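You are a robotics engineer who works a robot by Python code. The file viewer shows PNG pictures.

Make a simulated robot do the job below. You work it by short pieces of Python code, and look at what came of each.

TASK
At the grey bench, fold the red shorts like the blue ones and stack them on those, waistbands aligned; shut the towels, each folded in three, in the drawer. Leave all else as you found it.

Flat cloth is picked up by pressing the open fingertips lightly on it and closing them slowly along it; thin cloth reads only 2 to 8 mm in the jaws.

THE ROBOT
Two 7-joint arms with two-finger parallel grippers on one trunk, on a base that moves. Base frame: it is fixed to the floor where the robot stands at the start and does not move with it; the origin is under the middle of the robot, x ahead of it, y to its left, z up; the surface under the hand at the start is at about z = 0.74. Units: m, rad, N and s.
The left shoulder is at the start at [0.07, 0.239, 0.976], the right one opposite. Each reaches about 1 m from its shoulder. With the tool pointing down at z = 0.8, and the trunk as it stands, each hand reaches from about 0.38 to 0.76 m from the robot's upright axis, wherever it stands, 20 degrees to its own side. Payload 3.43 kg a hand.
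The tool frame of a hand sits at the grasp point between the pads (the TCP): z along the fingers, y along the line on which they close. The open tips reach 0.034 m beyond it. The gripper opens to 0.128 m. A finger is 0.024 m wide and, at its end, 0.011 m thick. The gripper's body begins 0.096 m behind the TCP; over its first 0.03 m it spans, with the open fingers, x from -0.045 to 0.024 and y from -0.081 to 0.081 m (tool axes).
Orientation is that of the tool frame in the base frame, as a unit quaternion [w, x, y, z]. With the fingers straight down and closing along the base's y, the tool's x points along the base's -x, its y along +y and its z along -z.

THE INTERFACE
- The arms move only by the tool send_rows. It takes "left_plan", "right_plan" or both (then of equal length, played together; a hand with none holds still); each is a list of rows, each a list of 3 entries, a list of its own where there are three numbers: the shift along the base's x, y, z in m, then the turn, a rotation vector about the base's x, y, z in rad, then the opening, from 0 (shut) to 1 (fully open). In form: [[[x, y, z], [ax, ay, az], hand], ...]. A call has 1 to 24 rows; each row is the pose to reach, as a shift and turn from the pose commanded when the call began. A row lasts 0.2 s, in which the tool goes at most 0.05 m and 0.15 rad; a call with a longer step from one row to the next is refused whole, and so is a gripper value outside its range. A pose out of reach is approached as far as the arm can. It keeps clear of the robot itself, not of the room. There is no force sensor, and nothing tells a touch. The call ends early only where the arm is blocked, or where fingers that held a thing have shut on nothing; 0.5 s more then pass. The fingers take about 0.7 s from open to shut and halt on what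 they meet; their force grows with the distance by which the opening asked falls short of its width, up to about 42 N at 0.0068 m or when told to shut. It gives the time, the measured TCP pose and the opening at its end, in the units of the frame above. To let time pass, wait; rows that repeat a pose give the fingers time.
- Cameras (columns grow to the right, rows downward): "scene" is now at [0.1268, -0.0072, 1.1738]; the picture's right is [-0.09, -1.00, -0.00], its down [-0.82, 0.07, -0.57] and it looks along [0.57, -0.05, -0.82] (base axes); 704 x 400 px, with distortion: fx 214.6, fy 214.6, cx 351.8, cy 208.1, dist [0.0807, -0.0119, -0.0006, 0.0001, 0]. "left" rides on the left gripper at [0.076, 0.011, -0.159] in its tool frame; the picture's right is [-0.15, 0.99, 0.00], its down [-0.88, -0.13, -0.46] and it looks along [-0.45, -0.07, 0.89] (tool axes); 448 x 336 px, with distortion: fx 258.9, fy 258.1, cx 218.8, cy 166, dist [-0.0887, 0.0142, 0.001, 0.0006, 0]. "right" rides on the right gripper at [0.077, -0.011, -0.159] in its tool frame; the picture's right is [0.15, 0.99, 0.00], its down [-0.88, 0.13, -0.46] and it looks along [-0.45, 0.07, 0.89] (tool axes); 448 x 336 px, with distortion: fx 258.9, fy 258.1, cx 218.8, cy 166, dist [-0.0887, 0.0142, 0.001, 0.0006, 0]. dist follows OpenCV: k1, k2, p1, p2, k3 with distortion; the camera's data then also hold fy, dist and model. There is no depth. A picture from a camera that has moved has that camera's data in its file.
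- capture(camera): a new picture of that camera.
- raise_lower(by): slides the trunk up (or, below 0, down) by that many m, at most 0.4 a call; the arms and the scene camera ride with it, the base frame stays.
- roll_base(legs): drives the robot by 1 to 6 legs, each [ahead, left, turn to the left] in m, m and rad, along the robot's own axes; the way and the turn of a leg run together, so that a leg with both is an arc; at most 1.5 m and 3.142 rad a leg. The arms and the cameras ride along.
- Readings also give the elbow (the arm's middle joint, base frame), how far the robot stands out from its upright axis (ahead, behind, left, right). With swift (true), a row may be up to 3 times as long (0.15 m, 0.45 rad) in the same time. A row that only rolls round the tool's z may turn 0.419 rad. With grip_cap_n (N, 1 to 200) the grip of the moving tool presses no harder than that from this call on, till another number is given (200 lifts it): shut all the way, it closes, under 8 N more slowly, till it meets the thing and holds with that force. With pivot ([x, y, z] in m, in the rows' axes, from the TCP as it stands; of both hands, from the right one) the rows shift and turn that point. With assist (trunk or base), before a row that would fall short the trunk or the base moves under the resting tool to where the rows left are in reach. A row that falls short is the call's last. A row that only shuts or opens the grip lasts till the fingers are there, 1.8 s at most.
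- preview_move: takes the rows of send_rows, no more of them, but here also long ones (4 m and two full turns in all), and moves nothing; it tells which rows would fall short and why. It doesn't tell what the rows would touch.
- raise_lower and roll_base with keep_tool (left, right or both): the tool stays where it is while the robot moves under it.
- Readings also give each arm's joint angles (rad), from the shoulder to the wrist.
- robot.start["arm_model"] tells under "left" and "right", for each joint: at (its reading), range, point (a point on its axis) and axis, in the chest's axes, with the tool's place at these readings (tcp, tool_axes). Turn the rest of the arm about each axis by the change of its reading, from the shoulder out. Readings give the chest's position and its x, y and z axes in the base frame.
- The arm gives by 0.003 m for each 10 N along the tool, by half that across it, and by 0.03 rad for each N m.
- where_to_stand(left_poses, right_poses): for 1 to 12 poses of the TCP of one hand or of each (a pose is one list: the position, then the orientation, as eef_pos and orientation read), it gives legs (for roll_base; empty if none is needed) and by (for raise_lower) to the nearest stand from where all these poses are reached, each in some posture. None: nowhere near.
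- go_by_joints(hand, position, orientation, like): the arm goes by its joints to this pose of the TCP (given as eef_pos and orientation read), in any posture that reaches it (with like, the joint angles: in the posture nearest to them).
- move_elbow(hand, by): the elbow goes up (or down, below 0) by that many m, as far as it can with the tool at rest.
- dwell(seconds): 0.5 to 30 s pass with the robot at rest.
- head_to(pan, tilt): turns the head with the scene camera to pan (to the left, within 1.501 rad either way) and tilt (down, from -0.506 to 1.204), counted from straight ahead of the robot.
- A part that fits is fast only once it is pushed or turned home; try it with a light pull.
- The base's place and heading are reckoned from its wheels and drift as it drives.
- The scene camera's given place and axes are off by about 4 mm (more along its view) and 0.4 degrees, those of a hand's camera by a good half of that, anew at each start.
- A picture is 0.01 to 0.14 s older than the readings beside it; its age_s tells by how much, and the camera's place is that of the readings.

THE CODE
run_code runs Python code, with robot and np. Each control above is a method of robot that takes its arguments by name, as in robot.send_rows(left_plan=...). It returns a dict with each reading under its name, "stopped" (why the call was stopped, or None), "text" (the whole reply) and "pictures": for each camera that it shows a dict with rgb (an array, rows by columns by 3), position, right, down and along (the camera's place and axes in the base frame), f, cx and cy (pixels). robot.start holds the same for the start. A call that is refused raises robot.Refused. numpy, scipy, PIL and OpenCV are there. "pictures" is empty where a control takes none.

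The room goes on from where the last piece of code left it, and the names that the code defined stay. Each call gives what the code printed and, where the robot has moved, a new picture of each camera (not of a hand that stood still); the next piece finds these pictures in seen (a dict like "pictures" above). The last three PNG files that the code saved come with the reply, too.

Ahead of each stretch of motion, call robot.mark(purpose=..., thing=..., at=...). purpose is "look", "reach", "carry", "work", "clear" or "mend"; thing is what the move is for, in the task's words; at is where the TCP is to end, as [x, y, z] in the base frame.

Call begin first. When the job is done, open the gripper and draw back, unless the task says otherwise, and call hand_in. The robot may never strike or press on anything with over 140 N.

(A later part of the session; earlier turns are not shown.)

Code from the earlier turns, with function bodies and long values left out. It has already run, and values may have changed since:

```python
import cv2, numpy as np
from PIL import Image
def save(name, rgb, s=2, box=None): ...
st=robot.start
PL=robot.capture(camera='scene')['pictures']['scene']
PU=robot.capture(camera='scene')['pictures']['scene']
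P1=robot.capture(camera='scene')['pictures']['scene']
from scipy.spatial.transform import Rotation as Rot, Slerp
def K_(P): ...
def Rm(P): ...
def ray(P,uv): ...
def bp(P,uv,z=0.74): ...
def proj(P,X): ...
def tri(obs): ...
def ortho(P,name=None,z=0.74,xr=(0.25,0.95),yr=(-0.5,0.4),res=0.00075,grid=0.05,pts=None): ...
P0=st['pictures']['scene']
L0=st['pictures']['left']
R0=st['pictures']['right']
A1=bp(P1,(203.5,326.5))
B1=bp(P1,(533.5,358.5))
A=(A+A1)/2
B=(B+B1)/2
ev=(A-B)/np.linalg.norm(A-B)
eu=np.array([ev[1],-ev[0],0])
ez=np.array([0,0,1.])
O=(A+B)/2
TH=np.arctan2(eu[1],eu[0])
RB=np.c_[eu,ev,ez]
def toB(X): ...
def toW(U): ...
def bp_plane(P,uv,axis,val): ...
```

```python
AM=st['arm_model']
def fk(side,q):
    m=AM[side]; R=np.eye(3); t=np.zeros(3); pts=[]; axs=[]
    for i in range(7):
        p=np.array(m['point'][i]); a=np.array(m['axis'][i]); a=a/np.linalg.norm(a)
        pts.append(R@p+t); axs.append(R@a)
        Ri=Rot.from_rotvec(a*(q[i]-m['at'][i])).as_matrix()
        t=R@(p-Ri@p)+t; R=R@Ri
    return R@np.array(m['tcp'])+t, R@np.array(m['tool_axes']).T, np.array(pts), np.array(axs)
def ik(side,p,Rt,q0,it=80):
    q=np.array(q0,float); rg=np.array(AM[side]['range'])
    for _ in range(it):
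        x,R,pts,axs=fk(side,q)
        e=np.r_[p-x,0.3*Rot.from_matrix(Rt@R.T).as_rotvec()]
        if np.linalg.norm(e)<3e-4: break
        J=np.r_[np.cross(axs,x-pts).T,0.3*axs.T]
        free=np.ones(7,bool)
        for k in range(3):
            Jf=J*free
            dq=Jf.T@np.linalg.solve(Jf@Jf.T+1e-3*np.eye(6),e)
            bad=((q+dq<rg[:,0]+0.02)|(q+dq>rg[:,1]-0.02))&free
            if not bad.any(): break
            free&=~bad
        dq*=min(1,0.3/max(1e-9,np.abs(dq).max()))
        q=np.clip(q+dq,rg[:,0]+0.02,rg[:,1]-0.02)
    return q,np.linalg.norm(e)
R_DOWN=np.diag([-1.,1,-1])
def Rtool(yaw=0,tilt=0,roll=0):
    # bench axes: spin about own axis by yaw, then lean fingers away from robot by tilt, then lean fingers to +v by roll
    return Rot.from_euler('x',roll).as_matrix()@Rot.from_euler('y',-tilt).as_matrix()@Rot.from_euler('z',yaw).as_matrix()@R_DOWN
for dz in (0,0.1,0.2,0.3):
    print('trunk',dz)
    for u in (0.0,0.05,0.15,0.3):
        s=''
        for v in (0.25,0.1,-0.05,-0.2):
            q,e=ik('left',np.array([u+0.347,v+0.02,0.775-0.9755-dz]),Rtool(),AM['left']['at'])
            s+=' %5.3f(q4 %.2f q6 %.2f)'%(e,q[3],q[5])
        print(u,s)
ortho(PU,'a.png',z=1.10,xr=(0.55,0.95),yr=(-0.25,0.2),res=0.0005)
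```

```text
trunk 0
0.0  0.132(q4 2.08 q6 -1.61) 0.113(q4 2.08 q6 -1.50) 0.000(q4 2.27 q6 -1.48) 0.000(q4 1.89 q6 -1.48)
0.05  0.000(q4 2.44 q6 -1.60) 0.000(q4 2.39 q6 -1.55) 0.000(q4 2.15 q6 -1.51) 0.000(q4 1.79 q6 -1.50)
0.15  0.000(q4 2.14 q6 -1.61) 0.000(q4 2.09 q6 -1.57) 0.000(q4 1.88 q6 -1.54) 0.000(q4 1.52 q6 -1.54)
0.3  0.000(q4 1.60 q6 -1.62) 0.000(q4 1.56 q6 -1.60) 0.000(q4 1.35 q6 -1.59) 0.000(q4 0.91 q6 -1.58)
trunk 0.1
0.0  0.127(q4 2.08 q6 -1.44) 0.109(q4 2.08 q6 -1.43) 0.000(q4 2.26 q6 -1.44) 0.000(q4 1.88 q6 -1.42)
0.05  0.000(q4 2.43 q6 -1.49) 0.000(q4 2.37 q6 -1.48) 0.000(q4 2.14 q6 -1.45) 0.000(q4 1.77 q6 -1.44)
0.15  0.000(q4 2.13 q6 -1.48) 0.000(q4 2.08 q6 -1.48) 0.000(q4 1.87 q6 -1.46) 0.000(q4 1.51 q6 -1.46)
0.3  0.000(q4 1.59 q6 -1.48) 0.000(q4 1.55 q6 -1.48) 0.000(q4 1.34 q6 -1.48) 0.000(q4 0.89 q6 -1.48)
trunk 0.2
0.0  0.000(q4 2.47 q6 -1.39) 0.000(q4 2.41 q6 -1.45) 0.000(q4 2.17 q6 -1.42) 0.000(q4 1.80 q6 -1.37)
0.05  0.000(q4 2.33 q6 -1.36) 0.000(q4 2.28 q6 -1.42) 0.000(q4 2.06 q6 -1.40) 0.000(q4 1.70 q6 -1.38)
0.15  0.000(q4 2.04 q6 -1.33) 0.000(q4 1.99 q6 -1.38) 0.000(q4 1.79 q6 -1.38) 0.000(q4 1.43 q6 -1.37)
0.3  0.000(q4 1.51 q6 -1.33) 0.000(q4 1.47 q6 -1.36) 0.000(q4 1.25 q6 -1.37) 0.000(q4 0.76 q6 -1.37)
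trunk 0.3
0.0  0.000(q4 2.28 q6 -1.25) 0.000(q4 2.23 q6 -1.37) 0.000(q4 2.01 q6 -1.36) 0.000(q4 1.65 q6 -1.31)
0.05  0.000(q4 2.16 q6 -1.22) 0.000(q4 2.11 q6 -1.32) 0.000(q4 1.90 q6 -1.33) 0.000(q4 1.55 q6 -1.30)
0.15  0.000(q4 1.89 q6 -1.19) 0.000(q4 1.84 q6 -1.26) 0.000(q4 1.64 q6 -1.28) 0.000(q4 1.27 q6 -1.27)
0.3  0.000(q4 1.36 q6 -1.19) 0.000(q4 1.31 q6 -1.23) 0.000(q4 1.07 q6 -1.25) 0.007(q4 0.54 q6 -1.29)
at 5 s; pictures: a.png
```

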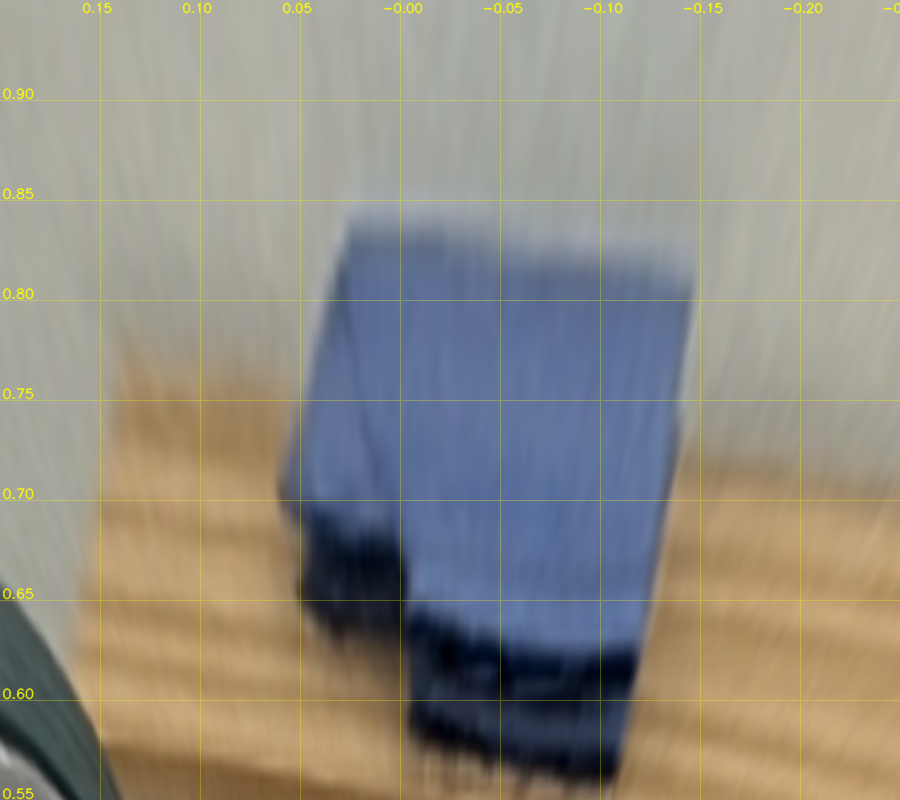

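```python
robot.mark(purpose="look", thing="blue shorts", at=[0.517,0.068,1.12])
r=robot.raise_lower(by=0.25); print(r['stopped'])
r=robot.roll_base(legs=[[0,0,float(TH)]]); print(r['text'])
P2=robot.capture(camera='scene')['pictures']['scene']
print(P2['position'])
save('a.png',P2['rgb'],2)
```

```text
None
time_s: 9.6
left_eef_pos: [0.5179, 0.0687, 1.119]
left_orientation: [-0.002, 0.09, 0.996, 0.0]
left_width: 0.128
left_joint angles: [1.799, 0.682, -1.475, 2.082, 1.843, -1.691, 1.424]
left_elbow: [0.493, 0.403, 1.308]
right_eef_pos: [0.4091, -0.3852, 1.0565]
right_orientation: [-0.001, 0.09, 0.996, 0.001]
right_width: 0.128
right_joint angles: [1.655, 1.07, -1.459, 2.215, -1.428, 1.691, -1.984]
right_elbow: [0.191, -0.644, 1.249]
trunk travel left (down, up): [-0.706, 0.234]
robot x, y, heading: [-0.0001, -0.0001, -0.176]
stands out: [0.54, 0.3, 0.56, 0.67]
chest position: [0.0048, 0.0, 1.2253]
chest axes: [[0.9839, -0.1787, -0.0039], [0.1787, 0.9839, -0.0005], [0.0039, -0.0002, 1.0]]
head pan, tilt: [-0.093, 0.618]
[ 0.1405 -0.0329  1.4516]
at 10 s; pictures: scene, right, left, a.png
```

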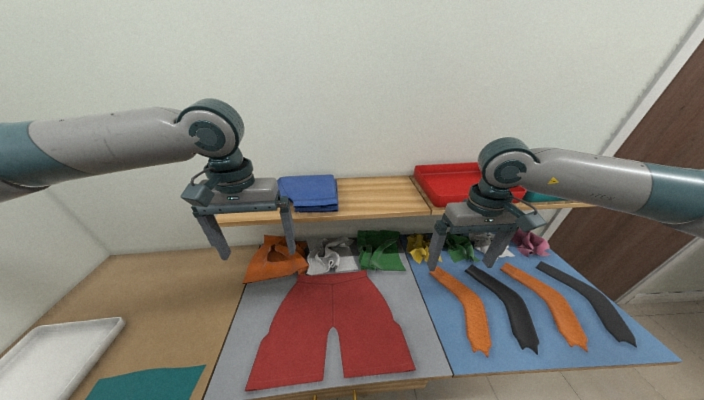

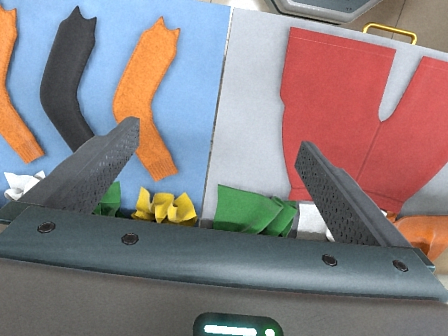

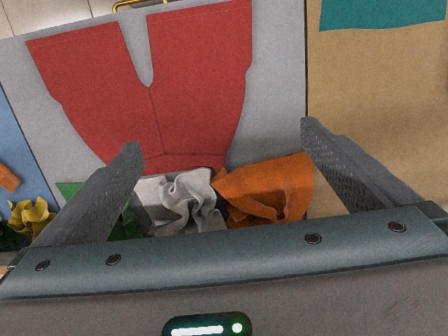

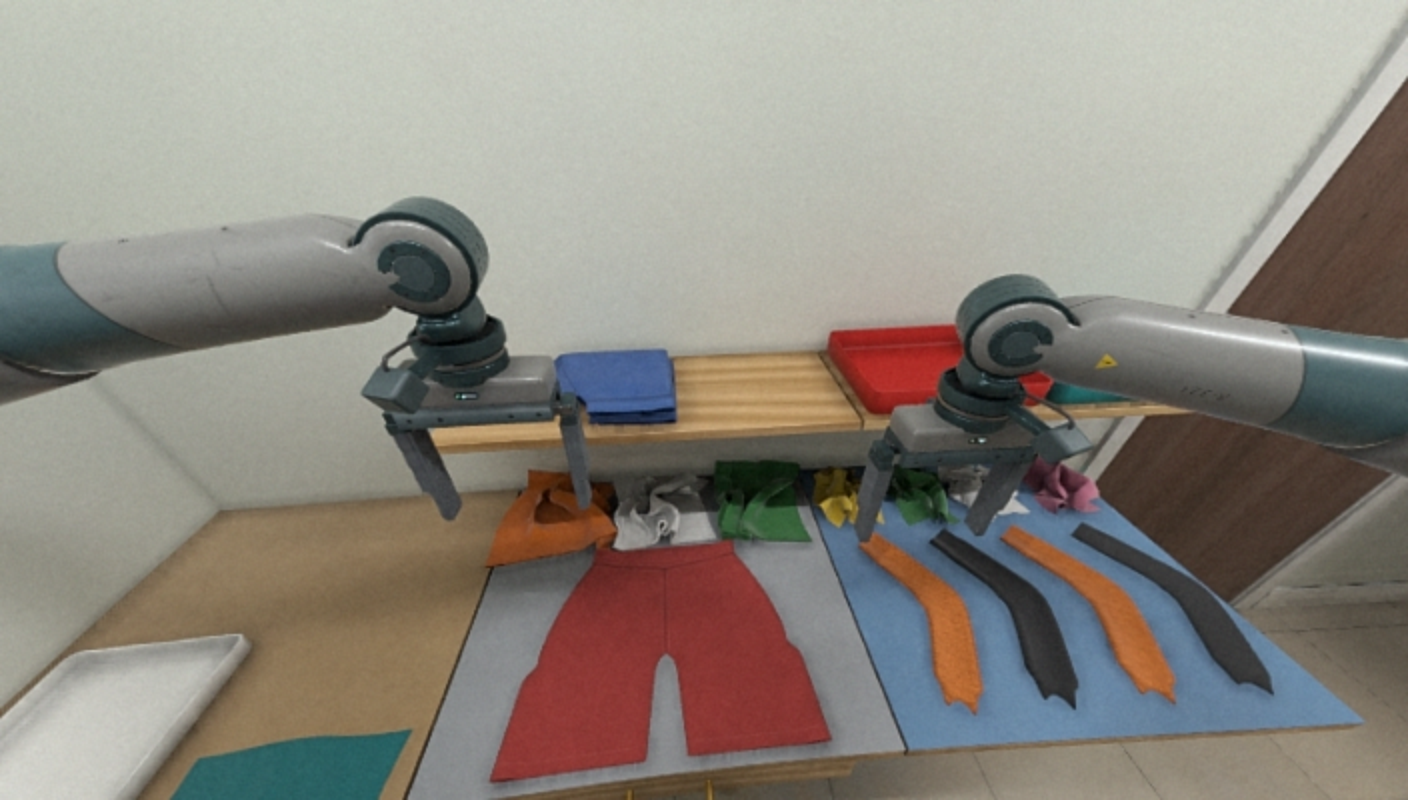

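```python
L2=seen['left']; R2=seen['right']
def PB(P):
    Q=dict(P); Q['position']=toB(P['position'])
    for k in ('right','down','along'): Q[k]=np.array(P[k])@RB
    return Q
def ob(P,name,z=0.74,ur=(-0.08,0.56),vr=(-0.4,0.4),res=0.0007,grid=0.05,pts=None):
    return ortho(PB(P),name,z,ur,vr,res,grid,pts)
def avg(cam,n=6):
    Ps=[robot.capture(camera=cam)['pictures'][cam] for _ in range(n)]
    P=dict(Ps[-1]); P['rgb']=np.clip(np.mean([p['rgb'].astype(float) for p in Ps],0)+.5,0,255).astype(np.uint8); return P
P2=avg('scene')
save('a.png',P2['rgb'],12,(265,165,355,225))
ob(P2,'b.png'); ob(L2,'c.png')
```

```text
at 10 s; pictures: a.png, b.png, c.png
```

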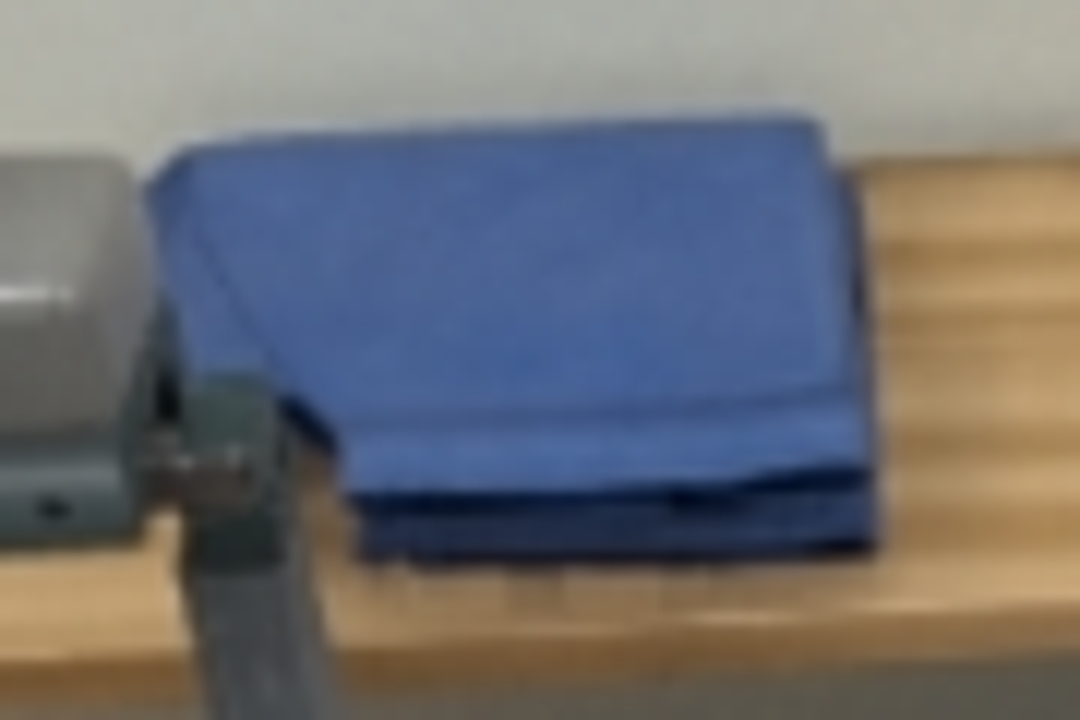

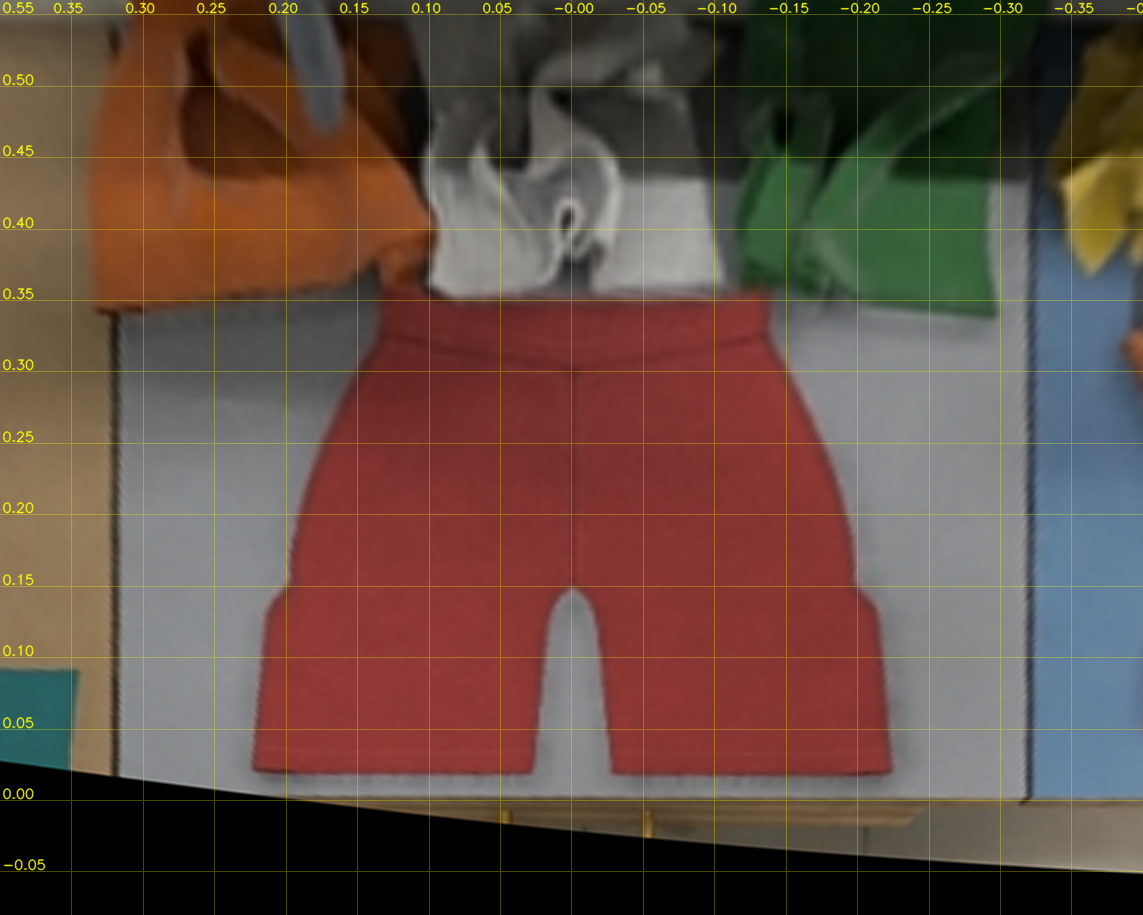

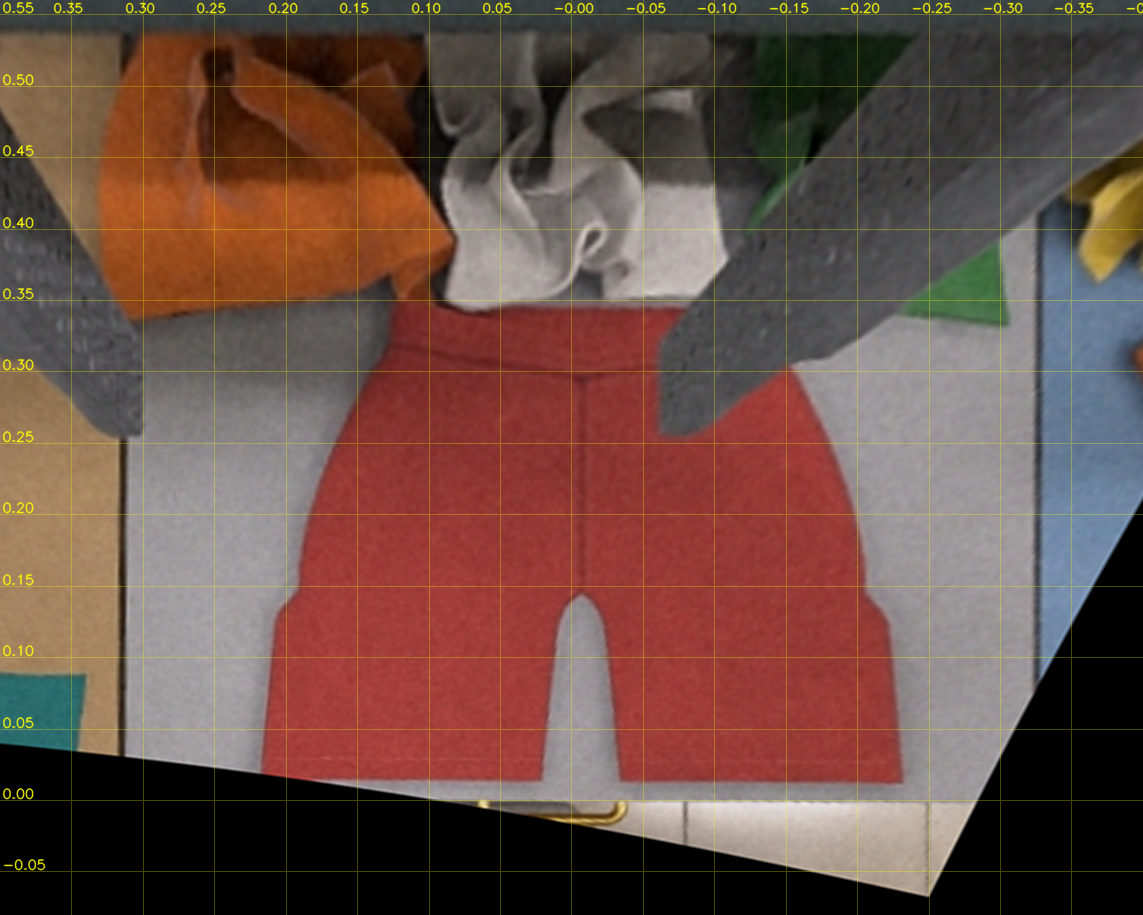

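```python
f1=lambda x,y:(230+x/8-.5,80+y/8-.5); fu=lambda x,y:(300+x/8-.5,200+y/8-.5); f2=lambda x,y:(265+x/12-.5,165+y/12-.5)
for n,obs in dict(wr=[(P1,f1(1228,275)),(PU,fu(835,315)),(P2,f2(865,468))],wl=[(P1,f1(792,262)),(PU,fu(428,290)),(P2,f2(343,492))],
  fr=[(P1,f1(1195,145)),(PU,fu(795,178)),(P2,f2(815,118))],fl=[(P1,f1(700,140)),(PU,fu(355,160)),(P2,f2(185,148))],
  br=[(P1,f1(1238,362)),(PU,fu(850,388)),(P2,f2(878,550))],bl=[(P1,f1(797,345)),(PU,fu(433,355)),(P2,f2(358,560))],
  hem=[(P1,f1(565,232)),(PU,fu(235,245))], notch=[(P1,f1(755,238)),(P2,f2(280,398))],
  shelf=[(P1,(440+655/8-.5,75+437/8-.5)),(P2,(431.2,208.7))]).items():
    X,e=tri(obs); print(n,toB(X),e)
print(bp_plane(P1,f1(565,232),2,1.097),bp_plane(PU,fu(235,245),2,1.097),bp_plane(P1,f1(585,287),2,1.07),bp_plane(PU,fu(248,288),2,1.07))
ob(P2,'a.png',z=1.102,ur=(0.25,0.58),vr=(-0.1,0.3),res=0.0004)
ob(PU,'b.png',z=1.102,ur=(0.25,0.58),vr=(-0.1,0.3),res=0.0004)
```

```text
wr [ 0.3338 -0.0315  1.086 ] [array([ 0.6, -0.1]), array([0.2, 0.2]), array([-0.6, -0.1])]
wl [0.3322 0.0961 1.0876] [array([ 0.1, -0.1]), array([0.5, 0.2]), array([-0.6, -0. ])]
fr [ 0.5214 -0.0244  1.0891] [array([0.5, 0.1]), array([-0.3, -0.1]), array([-0.1,  0. ])]
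fl [0.5154 0.1623 1.0899] [array([ 0.1, -0.2]), array([-0.2,  0.2]), array([ 0.1, -0. ])]
br [ 0.3277 -0.0354  1.0645] [array([ 0.2, -0.3]), array([-0.2,  0.3]), array([-0., -0.])]
bl [0.3356 0.0961 1.0644] [array([ 0.4, -0.2]), array([0.1, 0.2]), array([-0.4, -0. ])]
hem [0.4187 0.1885 1.0763] [array([ 0.3, -0.1]), array([-0.3,  0.1])]
notch [0.3838 0.1175 1.0831] [array([-0., -0.]), array([ 0., -0.])]
shelf [ 0.3194 -0.3264  1.057 ] [array([-0., -0.]), array([0., 0.])]
[0.315  0.1571 1.097 ] [0.3435 0.1655 1.097 ] [0.3715 0.1707 1.07  ] [0.3845 0.1729 1.07  ]
at 10 s; pictures: a.png, b.png
```

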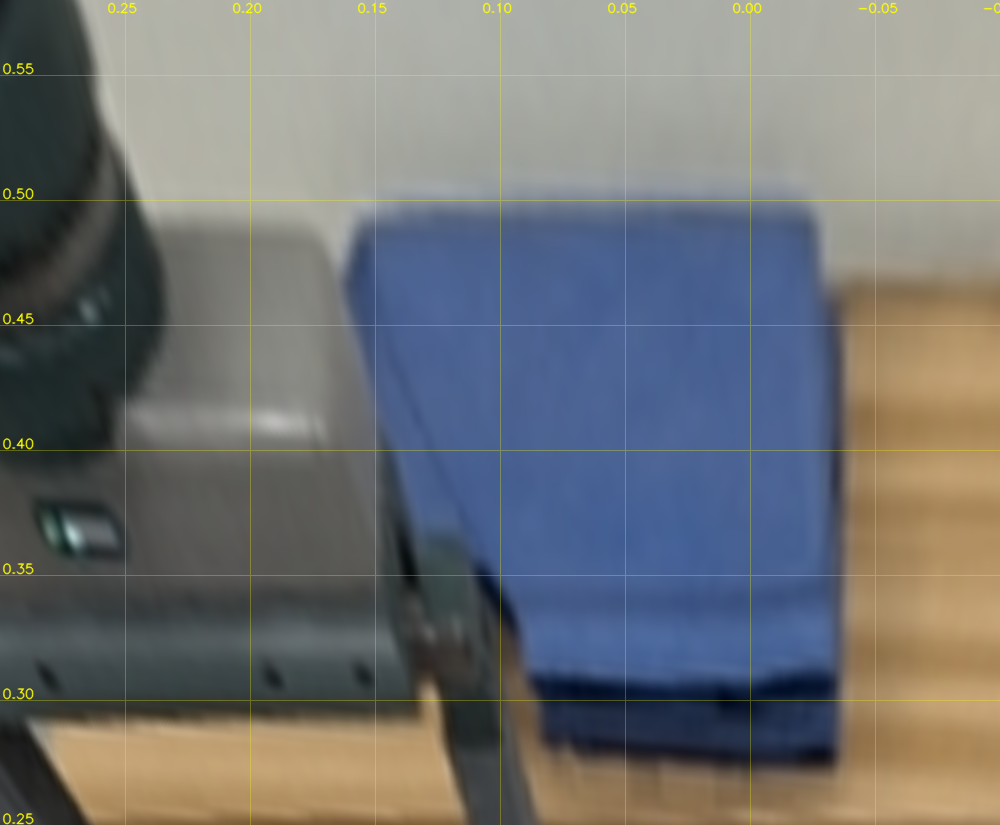

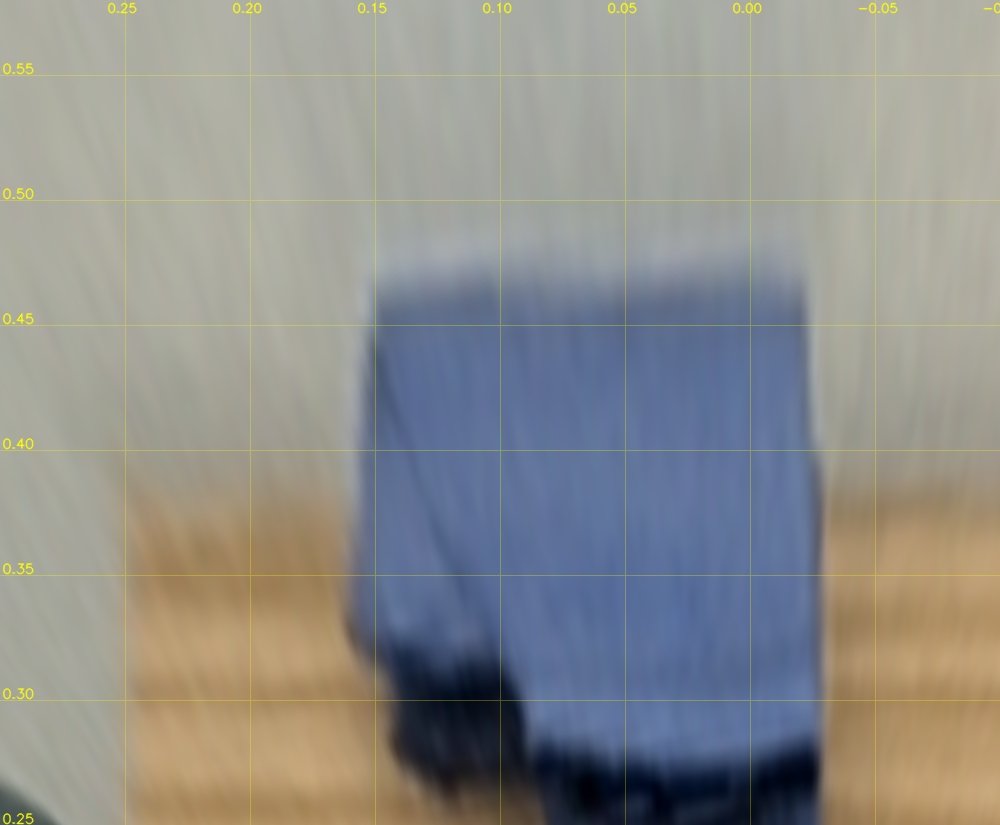

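```python
def q2R(q): return Rot.from_quat([q[1],q[2],q[3],q[0]]).as_matrix()
def R2q(R):
    x,y,z,w=Rot.from_matrix(R).as_quat(); return [w,x,y,z]
CMD={}; LAST={}
def meas(r,s): return toB(r[s+'_eef_pos']), RB.T@q2R(r[s+'_orientation'])
def sync(r,sides=('left','right')):
    for s in sides:
        p,R=meas(r,s); g=CMD[s][2] if s in CMD else 1.0
        CMD[s]=(p,R,g)
def show(r):
    LAST.update(r)
    for s in ('left','right'):
        p,R=meas(r,s)
        print(s,'p',p,'err',np.round((p-CMD[s][0])*1000,1),'rot %.3f'%np.linalg.norm(Rot.from_matrix(R@CMD[s][1].T).as_rotvec()),'w',r[s+'_width'],'elb',np.round(toB(r[s+'_elbow']),2))
    print('t',r['time_s'],'stopped',r['stopped'])
def interp(a,b,t):
    rv=Rot.from_matrix(b[1]@a[1].T).as_rotvec()
    return (a[0]+(b[0]-a[0])*t, Rot.from_rotvec(rv*t).as_matrix()@a[1], a[2]+(b[2]-a[2])*t)
def fill(prev,w):
    if w is None: return prev
    p,R,g=(list(w)+[None,None])[:3]
    return (prev[0] if p is None else np.array(p,float), prev[1] if R is None else R, prev[2] if g is None else float(g))
def build(segs,start=None):
    # segs: dicts with L, R (pos,R,grip), v (m per row), n (rows)
    cur=dict(start or CMD); out={'left':[],'right':[]}; used=set()
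    for sg in segs:
        tgt={'left':fill(cur['left'],sg.get('L')),'right':fill(cur['right'],sg.get('R'))}
        if 'L' in sg and sg['L'] is not None: used.add('left')
        if 'R' in sg and sg['R'] is not None: used.add('right')
        v=sg.get('v',0.045); n=sg.get('n',1); wv=sg.get('w',0.14)
        for s in cur:
            n=max(n,int(np.ceil(np.linalg.norm(tgt[s][0]-cur[s][0])/v-1e-9)),int(np.ceil(np.linalg.norm(Rot.from_matrix(tgt[s][1]@cur[s][1].T).as_rotvec())/wv-1e-9)))
        for i in range(1,n+1):
            for s in cur: out[s].append(interp(cur[s],tgt[s],i/n))
        cur=tgt
    return {s:out[s] for s in used}
def rows_of(s,poses):
    p0,R0_,_=CMD[s]
    return [[list(map(float,RB@(p-p0))),list(map(float,RB@Rot.from_matrix(R@R0_.T).as_rotvec())),float(np.clip(g,0,1))] for p,R,g in poses]
def prev(segs):
    pl=build(segs); n=len(next(iter(pl.values())))
    idx=np.unique(np.linspace(0,n-1,min(n,24)).round().astype(int))
    r=robot.preview_move(**{s+'_plan':rows_of(s,[pl[s][i] for i in idx]) for s in pl})
    print(n,'rows:',r['text'][:900]); return r
def go(segs,quiet=False,**kw):
    pl=build(segs); n=len(next(iter(pl.values())))
    k=int(np.ceil(n/24)); m=int(np.ceil(n/k))
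    for i in range(0,n,m):
        r=robot.send_rows(**{s+'_plan':rows_of(s,pl[s][i:i+m]) for s in pl},**kw)
        for s in pl: CMD[s]=pl[s][i:i+m][-1]
        if r['stopped']:
            print('STOPPED',r['text']); show(r); sync(r,list(pl)); return r
    if not quiet: show(r)
    LAST.update(r)
    return r
def mark(purpose,thing,p): robot.mark(purpose=purpose,thing=thing,at=[float(x) for x in toW(p)])
sync(r); show(r)
D=np.radians
def Rz(a): return Rot.from_euler('z',a).as_matrix()
Rl=Rz(D(-20))@Rtool(0,D(42))
segs=[dict(L=((0.25,0.14,1.14),Rl,1))]
prev(segs)
mark('look','blue shorts',(0.25,0.14,1.14)); r=go(segs)
LB=avg('left',4); save('a.png',LB['rgb'][::-1,::-1],3)
```

```text
left p [0.1504 0.1383 1.119 ] err [0. 0. 0.] rot 0.000 w 0.128 elb [0.07 0.46 1.31]
right p [ 0.1238 -0.3277  1.0565] err [0. 0. 0.] rot 0.000 w 0.128 elb [-0.04 -0.62  1.25]
t 9.6 stopped None
6 rows: every row is in reach
left p [0.248  0.14   1.1406] err [-2.  -0.   0.6] rot 0.004 w 0.128 elb [0.02 0.52 1.27]
right p [ 0.1235 -0.3289  1.0565] err [-0.3 -1.2  0. ] rot 0.000 w 0.128 elb [-0.04 -0.62  1.25]
t 12.2 stopped None
at 12 s; pictures: scene, left, a.png
```

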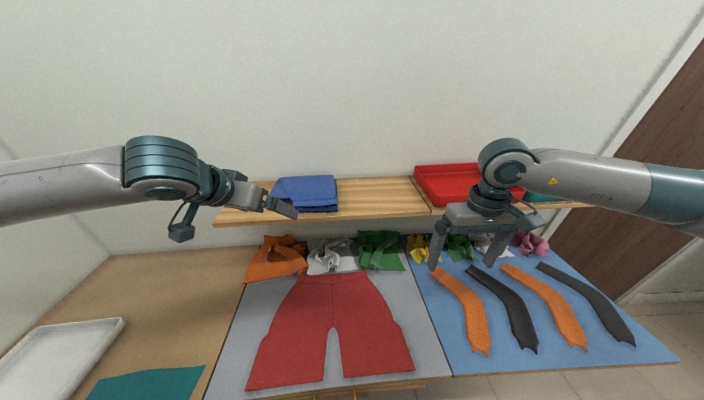

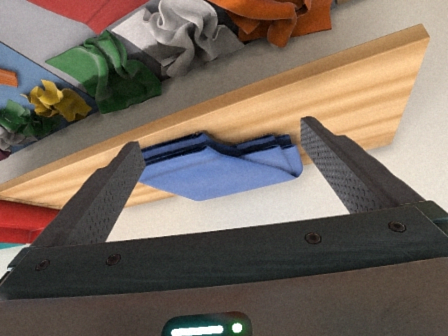

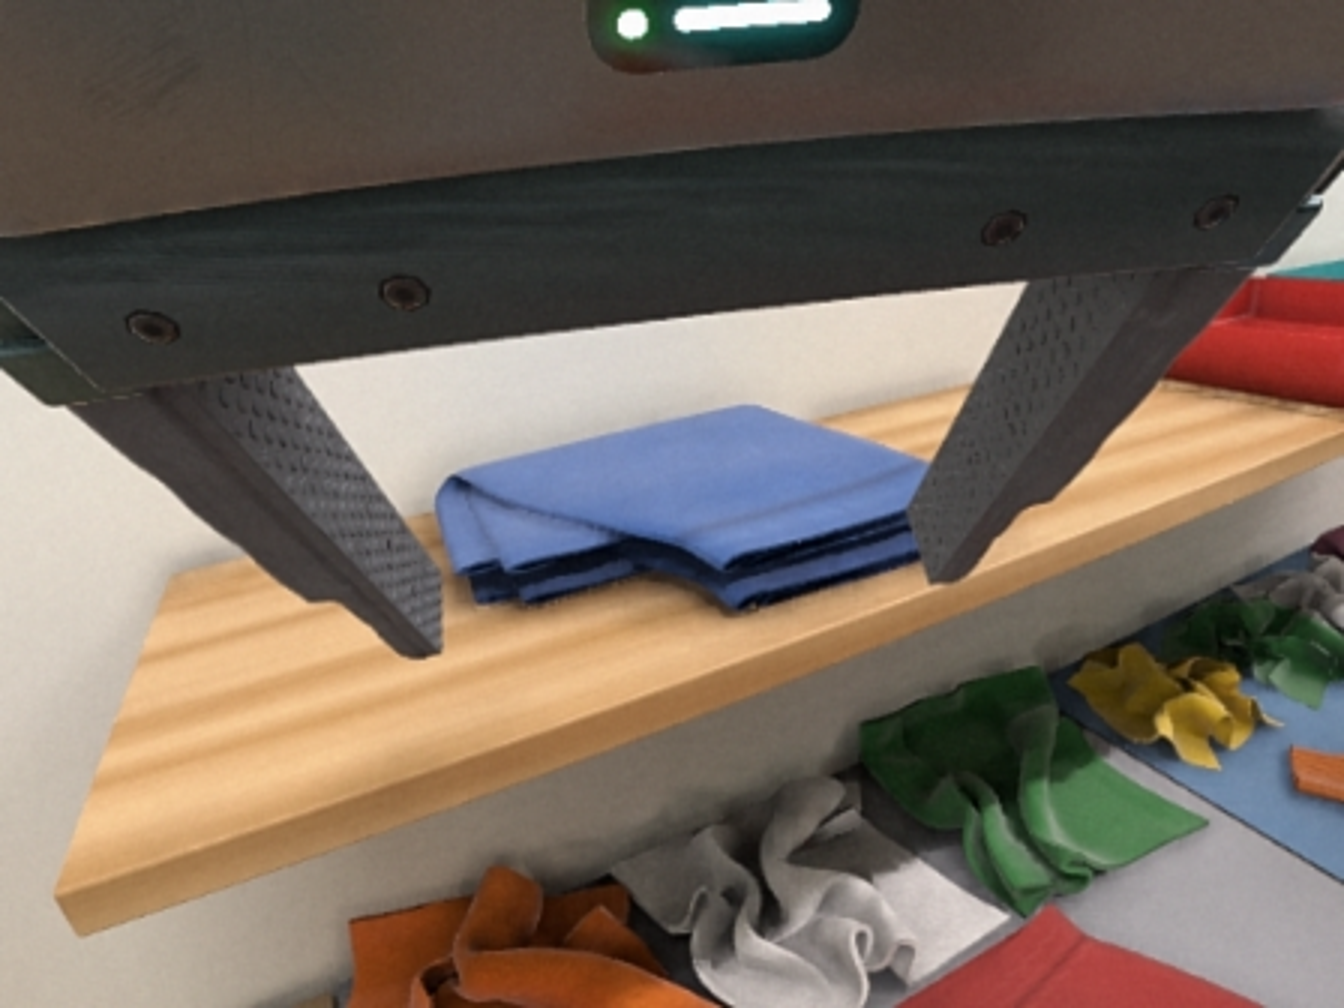

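```python
LB=avg('left',10); P3=avg('scene',6)
save('a.png',LB['rgb'][::-1,::-1],8,(135,125,315,215))
ob(P3,'b.png',z=1.085,ur=(0.25,0.58),vr=(-0.1,0.3),res=0.0004)
ob(LB,'c.png',z=1.083,ur=(0.25,0.58),vr=(-0.1,0.3),res=0.0004)
```

```text
at 12 s; pictures: a.png, b.png, c.png
```

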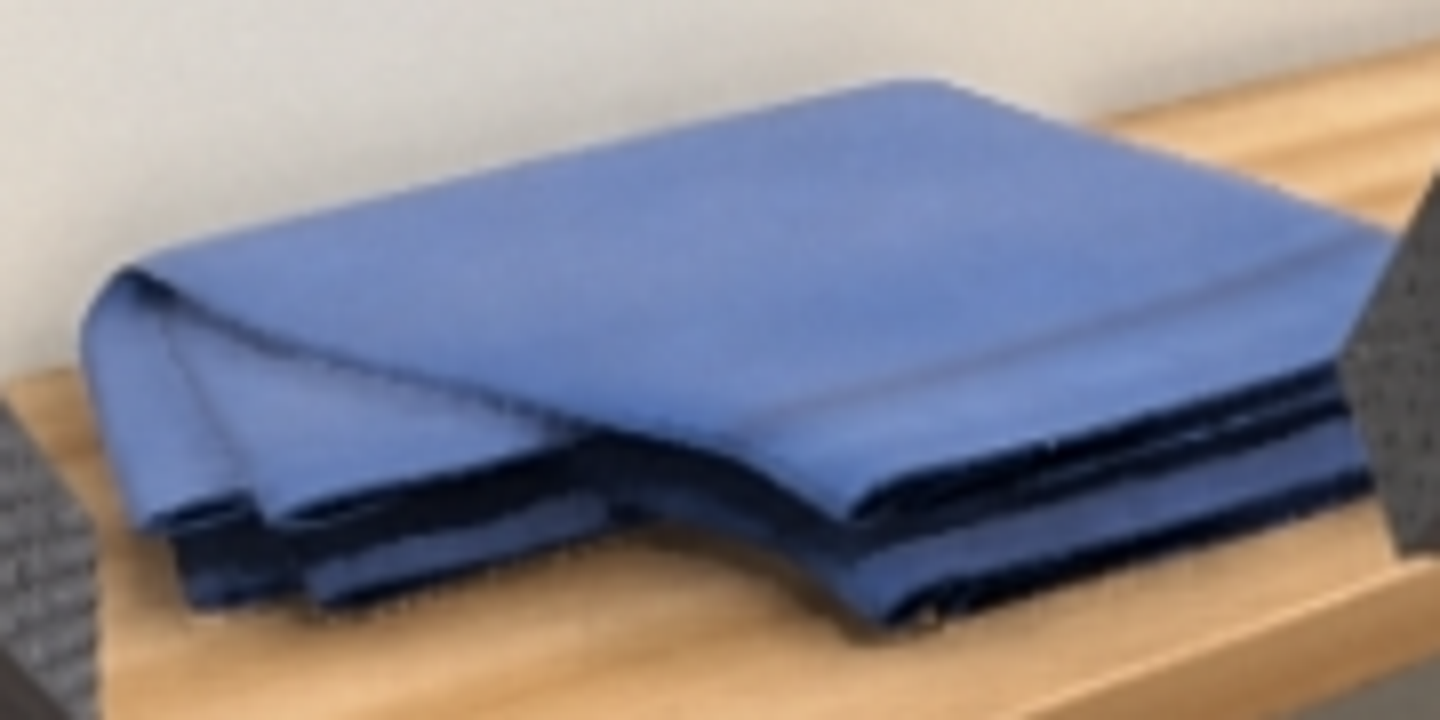

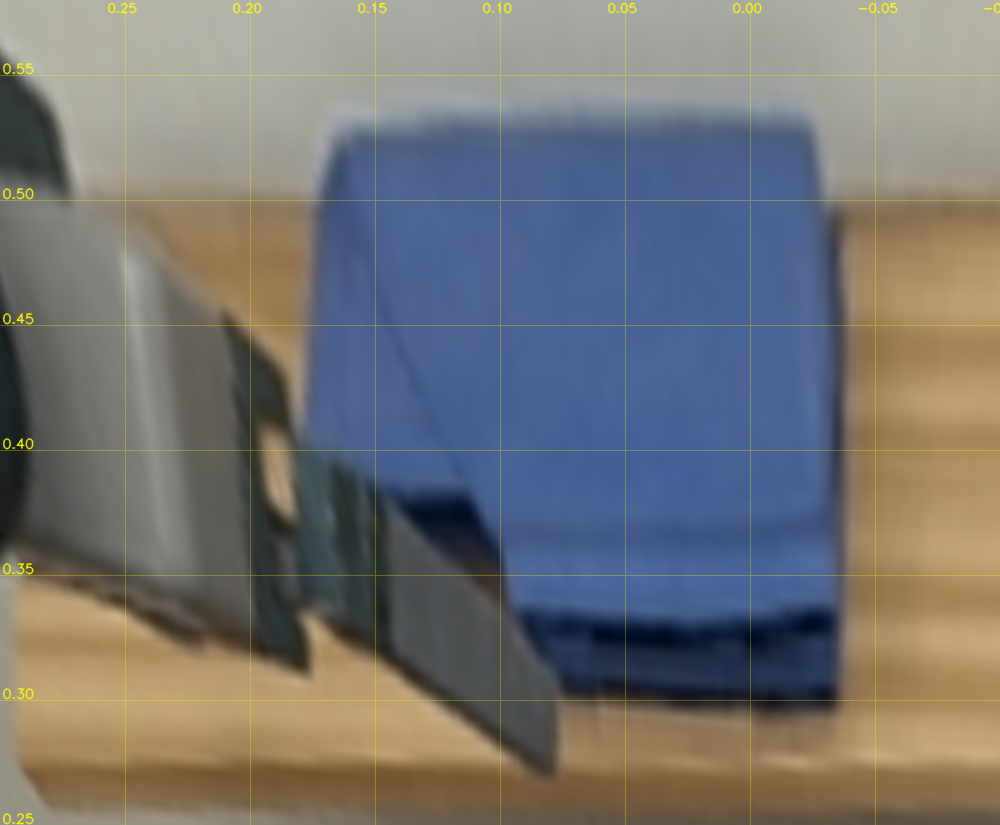

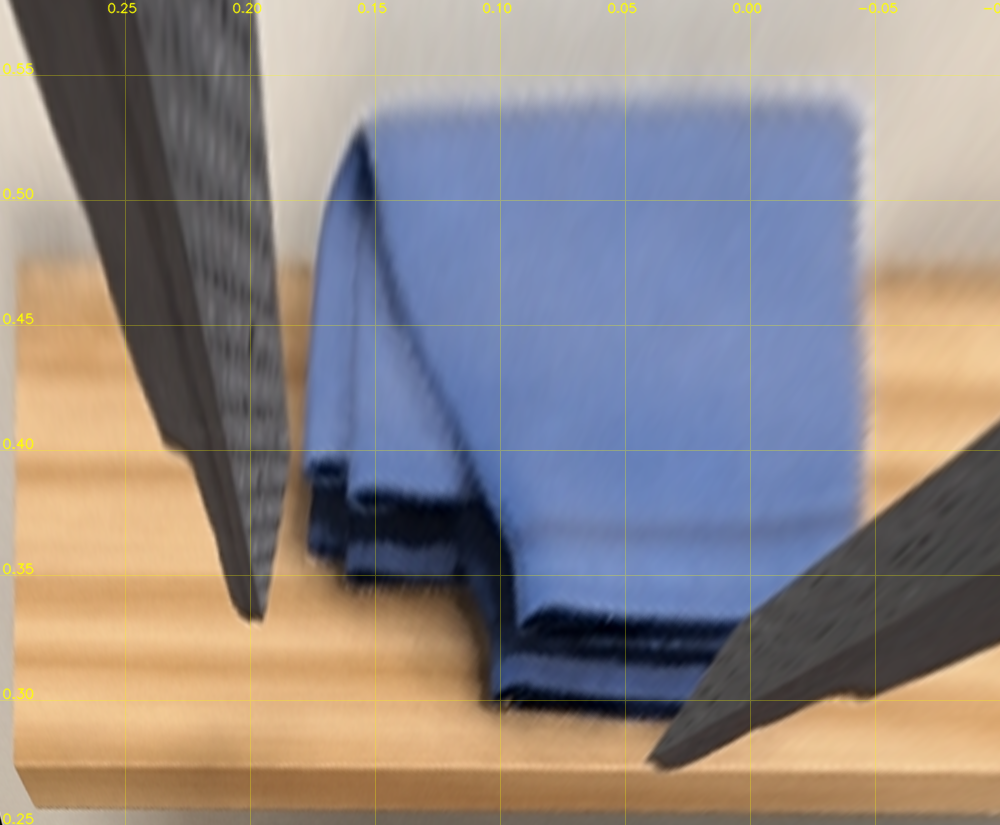

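```python
ZT=0.74
def tcp(tip,R,hw=0.010):
    # TCP for which the lowest edge of the shut fingertips is at tip
    off=0.034*R[:,2]-np.sign(R[2,0])*hw*R[:,0]*min(1,abs(R[2,0])/0.15)
    return np.array(tip,float)-off
G=lambda w:w/0.128
RLs=Rtool(0,D(18)); RRs=Rtool(0,D(36))
pl_=tcp((0.05,-0.198,ZT+0.03),RLs); pr_=tcp((0.315,-0.122,ZT+0.03),RRs)
print(pl_,pr_)
segs=[dict(L=(pl_,RLs,G(0.042)),R=(pr_,RRs,G(0.042)))]
prev(segs)
def foldpath(a,b,h,Ra,Rb,n):
    out=[]
    for i in range(1,n+1):
        t=i/n; s=(1-np.cos(np.pi*t))/2*0.6+0.4*t
        R=interp((a,Ra,0),(b,Rb,0),t)[1]
        tip=np.array(a)+(np.array(b)-np.array(a))*s+np.array([0,0,h*np.sin(np.pi*t)])
        out.append((tcp(tip,R),R,0))
    return out
fl=foldpath(np.array((0.05,-0.198,ZT)),np.array((0.05,0.198,ZT+0.02)),0.13,RLs,Rtool(0,D(8),D(-25)),18)
fr=foldpath(np.array((0.315,-0.122,ZT)),np.array((0.315,0.122,ZT+0.02)),0.08,RRs,Rtool(0,D(36),D(-25)),18)
prev(segs+[dict(L=a,R=b,v=0.05) for a,b in zip(fl,fr)])
print(Rtool(0,0,D(-25))[:,2])
```

```text
[ 0.049  -0.198   0.8054] [ 0.3031 -0.122   0.8034]
12 rows: every row is in reach
30 rows: left hand would fall short: row 19, 20 (row 19: joint 4 at its end (1 is at the shoulder); short by 0.04 m and 0.052 rad; another posture of the arm reaches the last pose; with assist the robot looks for a place from which the rows are in reach)
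[ 0.     -0.4226 -0.9063]
at 12 s; pictures: scene
```

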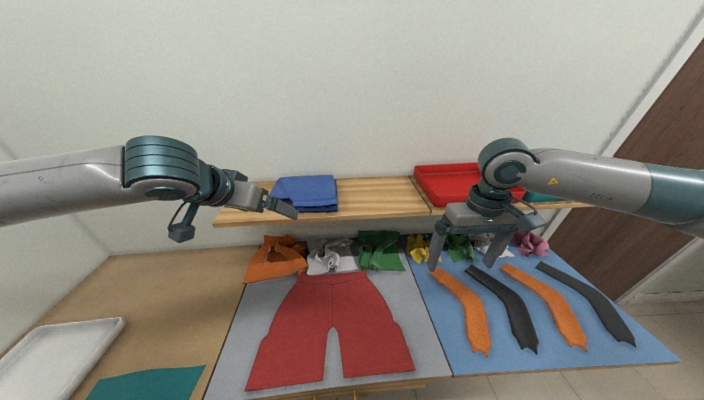

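```python
def foldpath(a,b,h,Rf,n):
    out=[]
    for i in range(1,n+1):
        t=i/n; s=(1-np.cos(np.pi*t))/2*0.6+0.4*t
        R=Rf(t)
        tip=np.array(a)+(np.array(b)-np.array(a))*s+np.array([0,0,h*np.sin(np.pi*t)])
        out.append((tcp(tip,R),R,0))
    return out
RfL=lambda t:Rtool(0,D(np.interp(t,[0,0.3,0.6,1],[18,14,0,0])),D(np.interp(t,[0,0.5,1],[0,0,-25])))
RfR=lambda t:Rtool(0,D(np.interp(t,[0,0.5,1],[36,34,34])),D(np.interp(t,[0,0.5,1],[0,0,-22])))
fl=foldpath(np.array((0.055,-0.198,ZT)),np.array((0.055,0.198,ZT+0.02)),0.115,RfL,18)
fr=foldpath(np.array((0.315,-0.122,ZT)),np.array((0.315,0.122,ZT+0.02)),0.07,RfR,18)
for a,b in zip(fl,fr):
    wl=a[0]-0.236*a[1][:,2]; wr=b[0]-0.236*b[1][:,2]
    print(np.round([np.linalg.norm(wl-[-0.277,0.22,1.226]),np.linalg.norm(wr-[-0.277,-0.26,1.226]),np.linalg.norm(wl-wr)],3),np.round(wr,2))
prev(segs+[dict(L=a,R=b,v=0.05) for a,b in zip(fl,fr)])
```

```text
[0.526 0.527 0.199] [ 0.17 -0.12  0.98]
[0.508 0.525 0.197] [ 0.17 -0.11  0.99]
[0.49  0.523 0.195] [ 0.17 -0.1   1.  ]
[0.47  0.523 0.192] [ 0.17 -0.08  1.01]
[0.45  0.525 0.19 ] [ 0.17 -0.07  1.03]
[0.433 0.528 0.183] [ 0.17 -0.05  1.03]
[0.419 0.534 0.174] [ 0.17 -0.04  1.04]
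[0.406 0.54  0.166] [ 0.17 -0.02  1.05]
[0.395 0.548 0.159] [ 0.17 -0.    1.05]
[0.381 0.562 0.151] [0.17 0.03 1.05]
[0.371 0.577 0.146] [0.17 0.06 1.05]
[0.361 0.594 0.148] [0.17 0.08 1.04]
[0.357 0.611 0.149] [0.17 0.11 1.04]
[0.358 0.629 0.151] [0.17 0.13 1.03]
[0.365 0.646 0.153] [0.17 0.15 1.01]
[0.377 0.664 0.156] [0.17 0.17 1.  ]
[0.392 0.681 0.158] [0.17 0.19 0.99]
[0.409 0.696 0.16 ] [0.17 0.21 0.97]
30 rows: every row is in reach
at 12 s; pictures: scene
```

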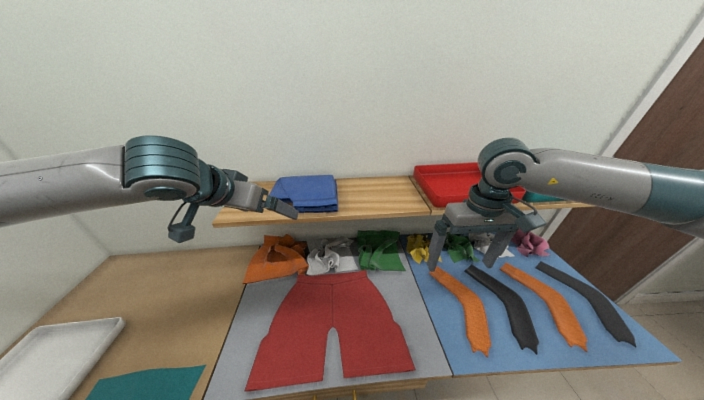

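```python
pl_=tcp((0.055,-0.198,ZT+0.03),RLs)
mark('reach','red shorts',pl_)
robot.head_to(pan=0.03,tilt=0.95)
r=go([dict(L=(pl_,RLs,G(0.042)),R=(pr_,RRs,G(0.042)))])
def tips(s):
    p,R,g=CMD[s]; w=g*0.128
    return [p+0.034*R[:,2]+k*w/2*R[:,1] for k in (-1,1)]
La=avg('left',2); Ra=avg('right',2)
ob(La,'a.png',z=0.745,ur=(-0.06,0.16),vr=(-0.36,-0.06),res=0.0004,grid=0.02,pts=tips('left'))
ob(Ra,'b.png',z=0.745,ur=(0.2,0.42),vr=(-0.28,0.02),res=0.0004,grid=0.02,pts=tips('right'))
```

```text
left p [ 0.0526 -0.1984  0.8063] err [-1.4 -0.4  0.9] rot 0.006 w 0.042 elb [0.1  0.11 1.05]
right p [ 0.3022 -0.1231  0.8044] err [-0.9 -1.1  1. ] rot 0.003 w 0.042 elb [ 0.08 -0.44  1.08]
t 17.2 stopped None
at 17 s; pictures: scene, right, left, a.png, b.png
```

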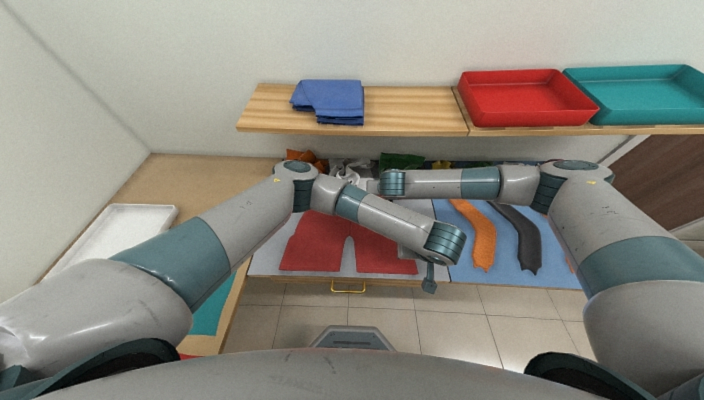

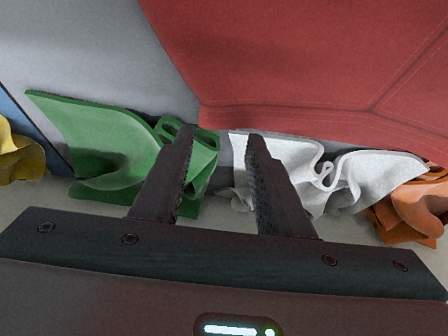

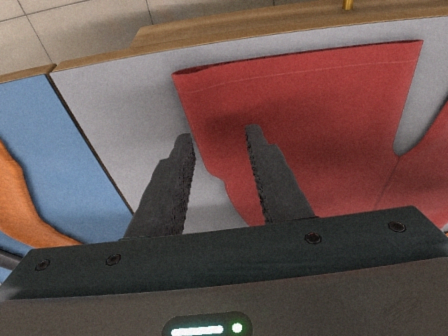

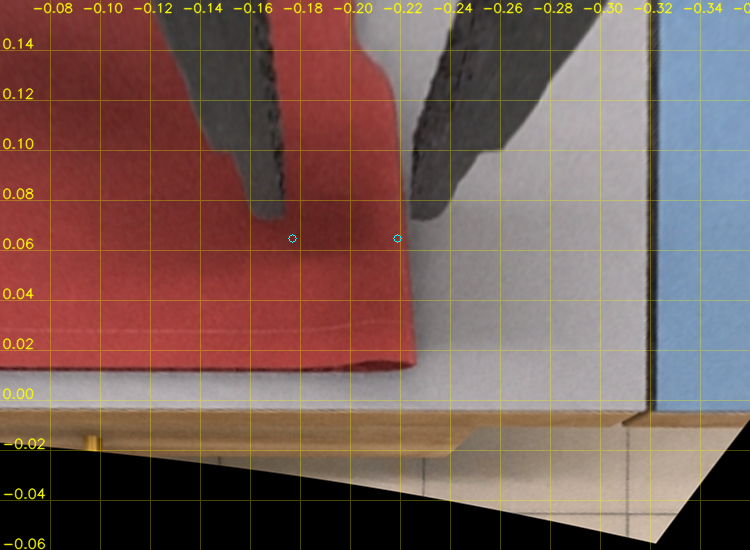

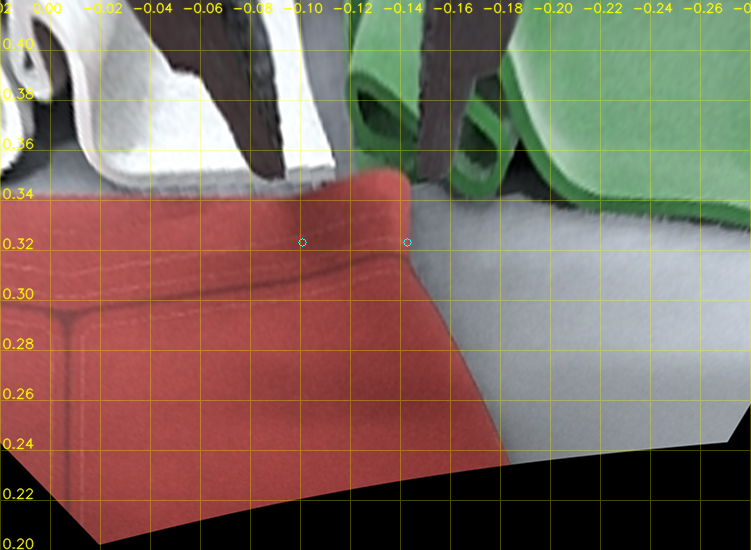

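```python
aL=np.array((0.052,-0.195,ZT+0.002)); aR=np.array((0.31,-0.114,ZT+0.002))
mark('reach','red shorts',tcp(aL,RLs))
r=go([dict(L=(tcp(aL+[0,0,0.008],RLs),),R=(tcp(aR+[0,0,0.008],RRs),),n=2),dict(L=(tcp(aL,RLs),),R=(tcp(aR,RRs),),n=2)])
```

```text
left p [ 0.0493 -0.1952  0.7791] err [-1.7 -0.2  1.7] rot 0.006 w 0.042 elb [0.1  0.12 1.03]
right p [ 0.2968 -0.1145  0.7781] err [-1.3 -0.5  2.7] rot 0.003 w 0.042 elb [ 0.08 -0.43  1.06]
t 18.4 stopped None
at 18 s; pictures: scene, right, left
```

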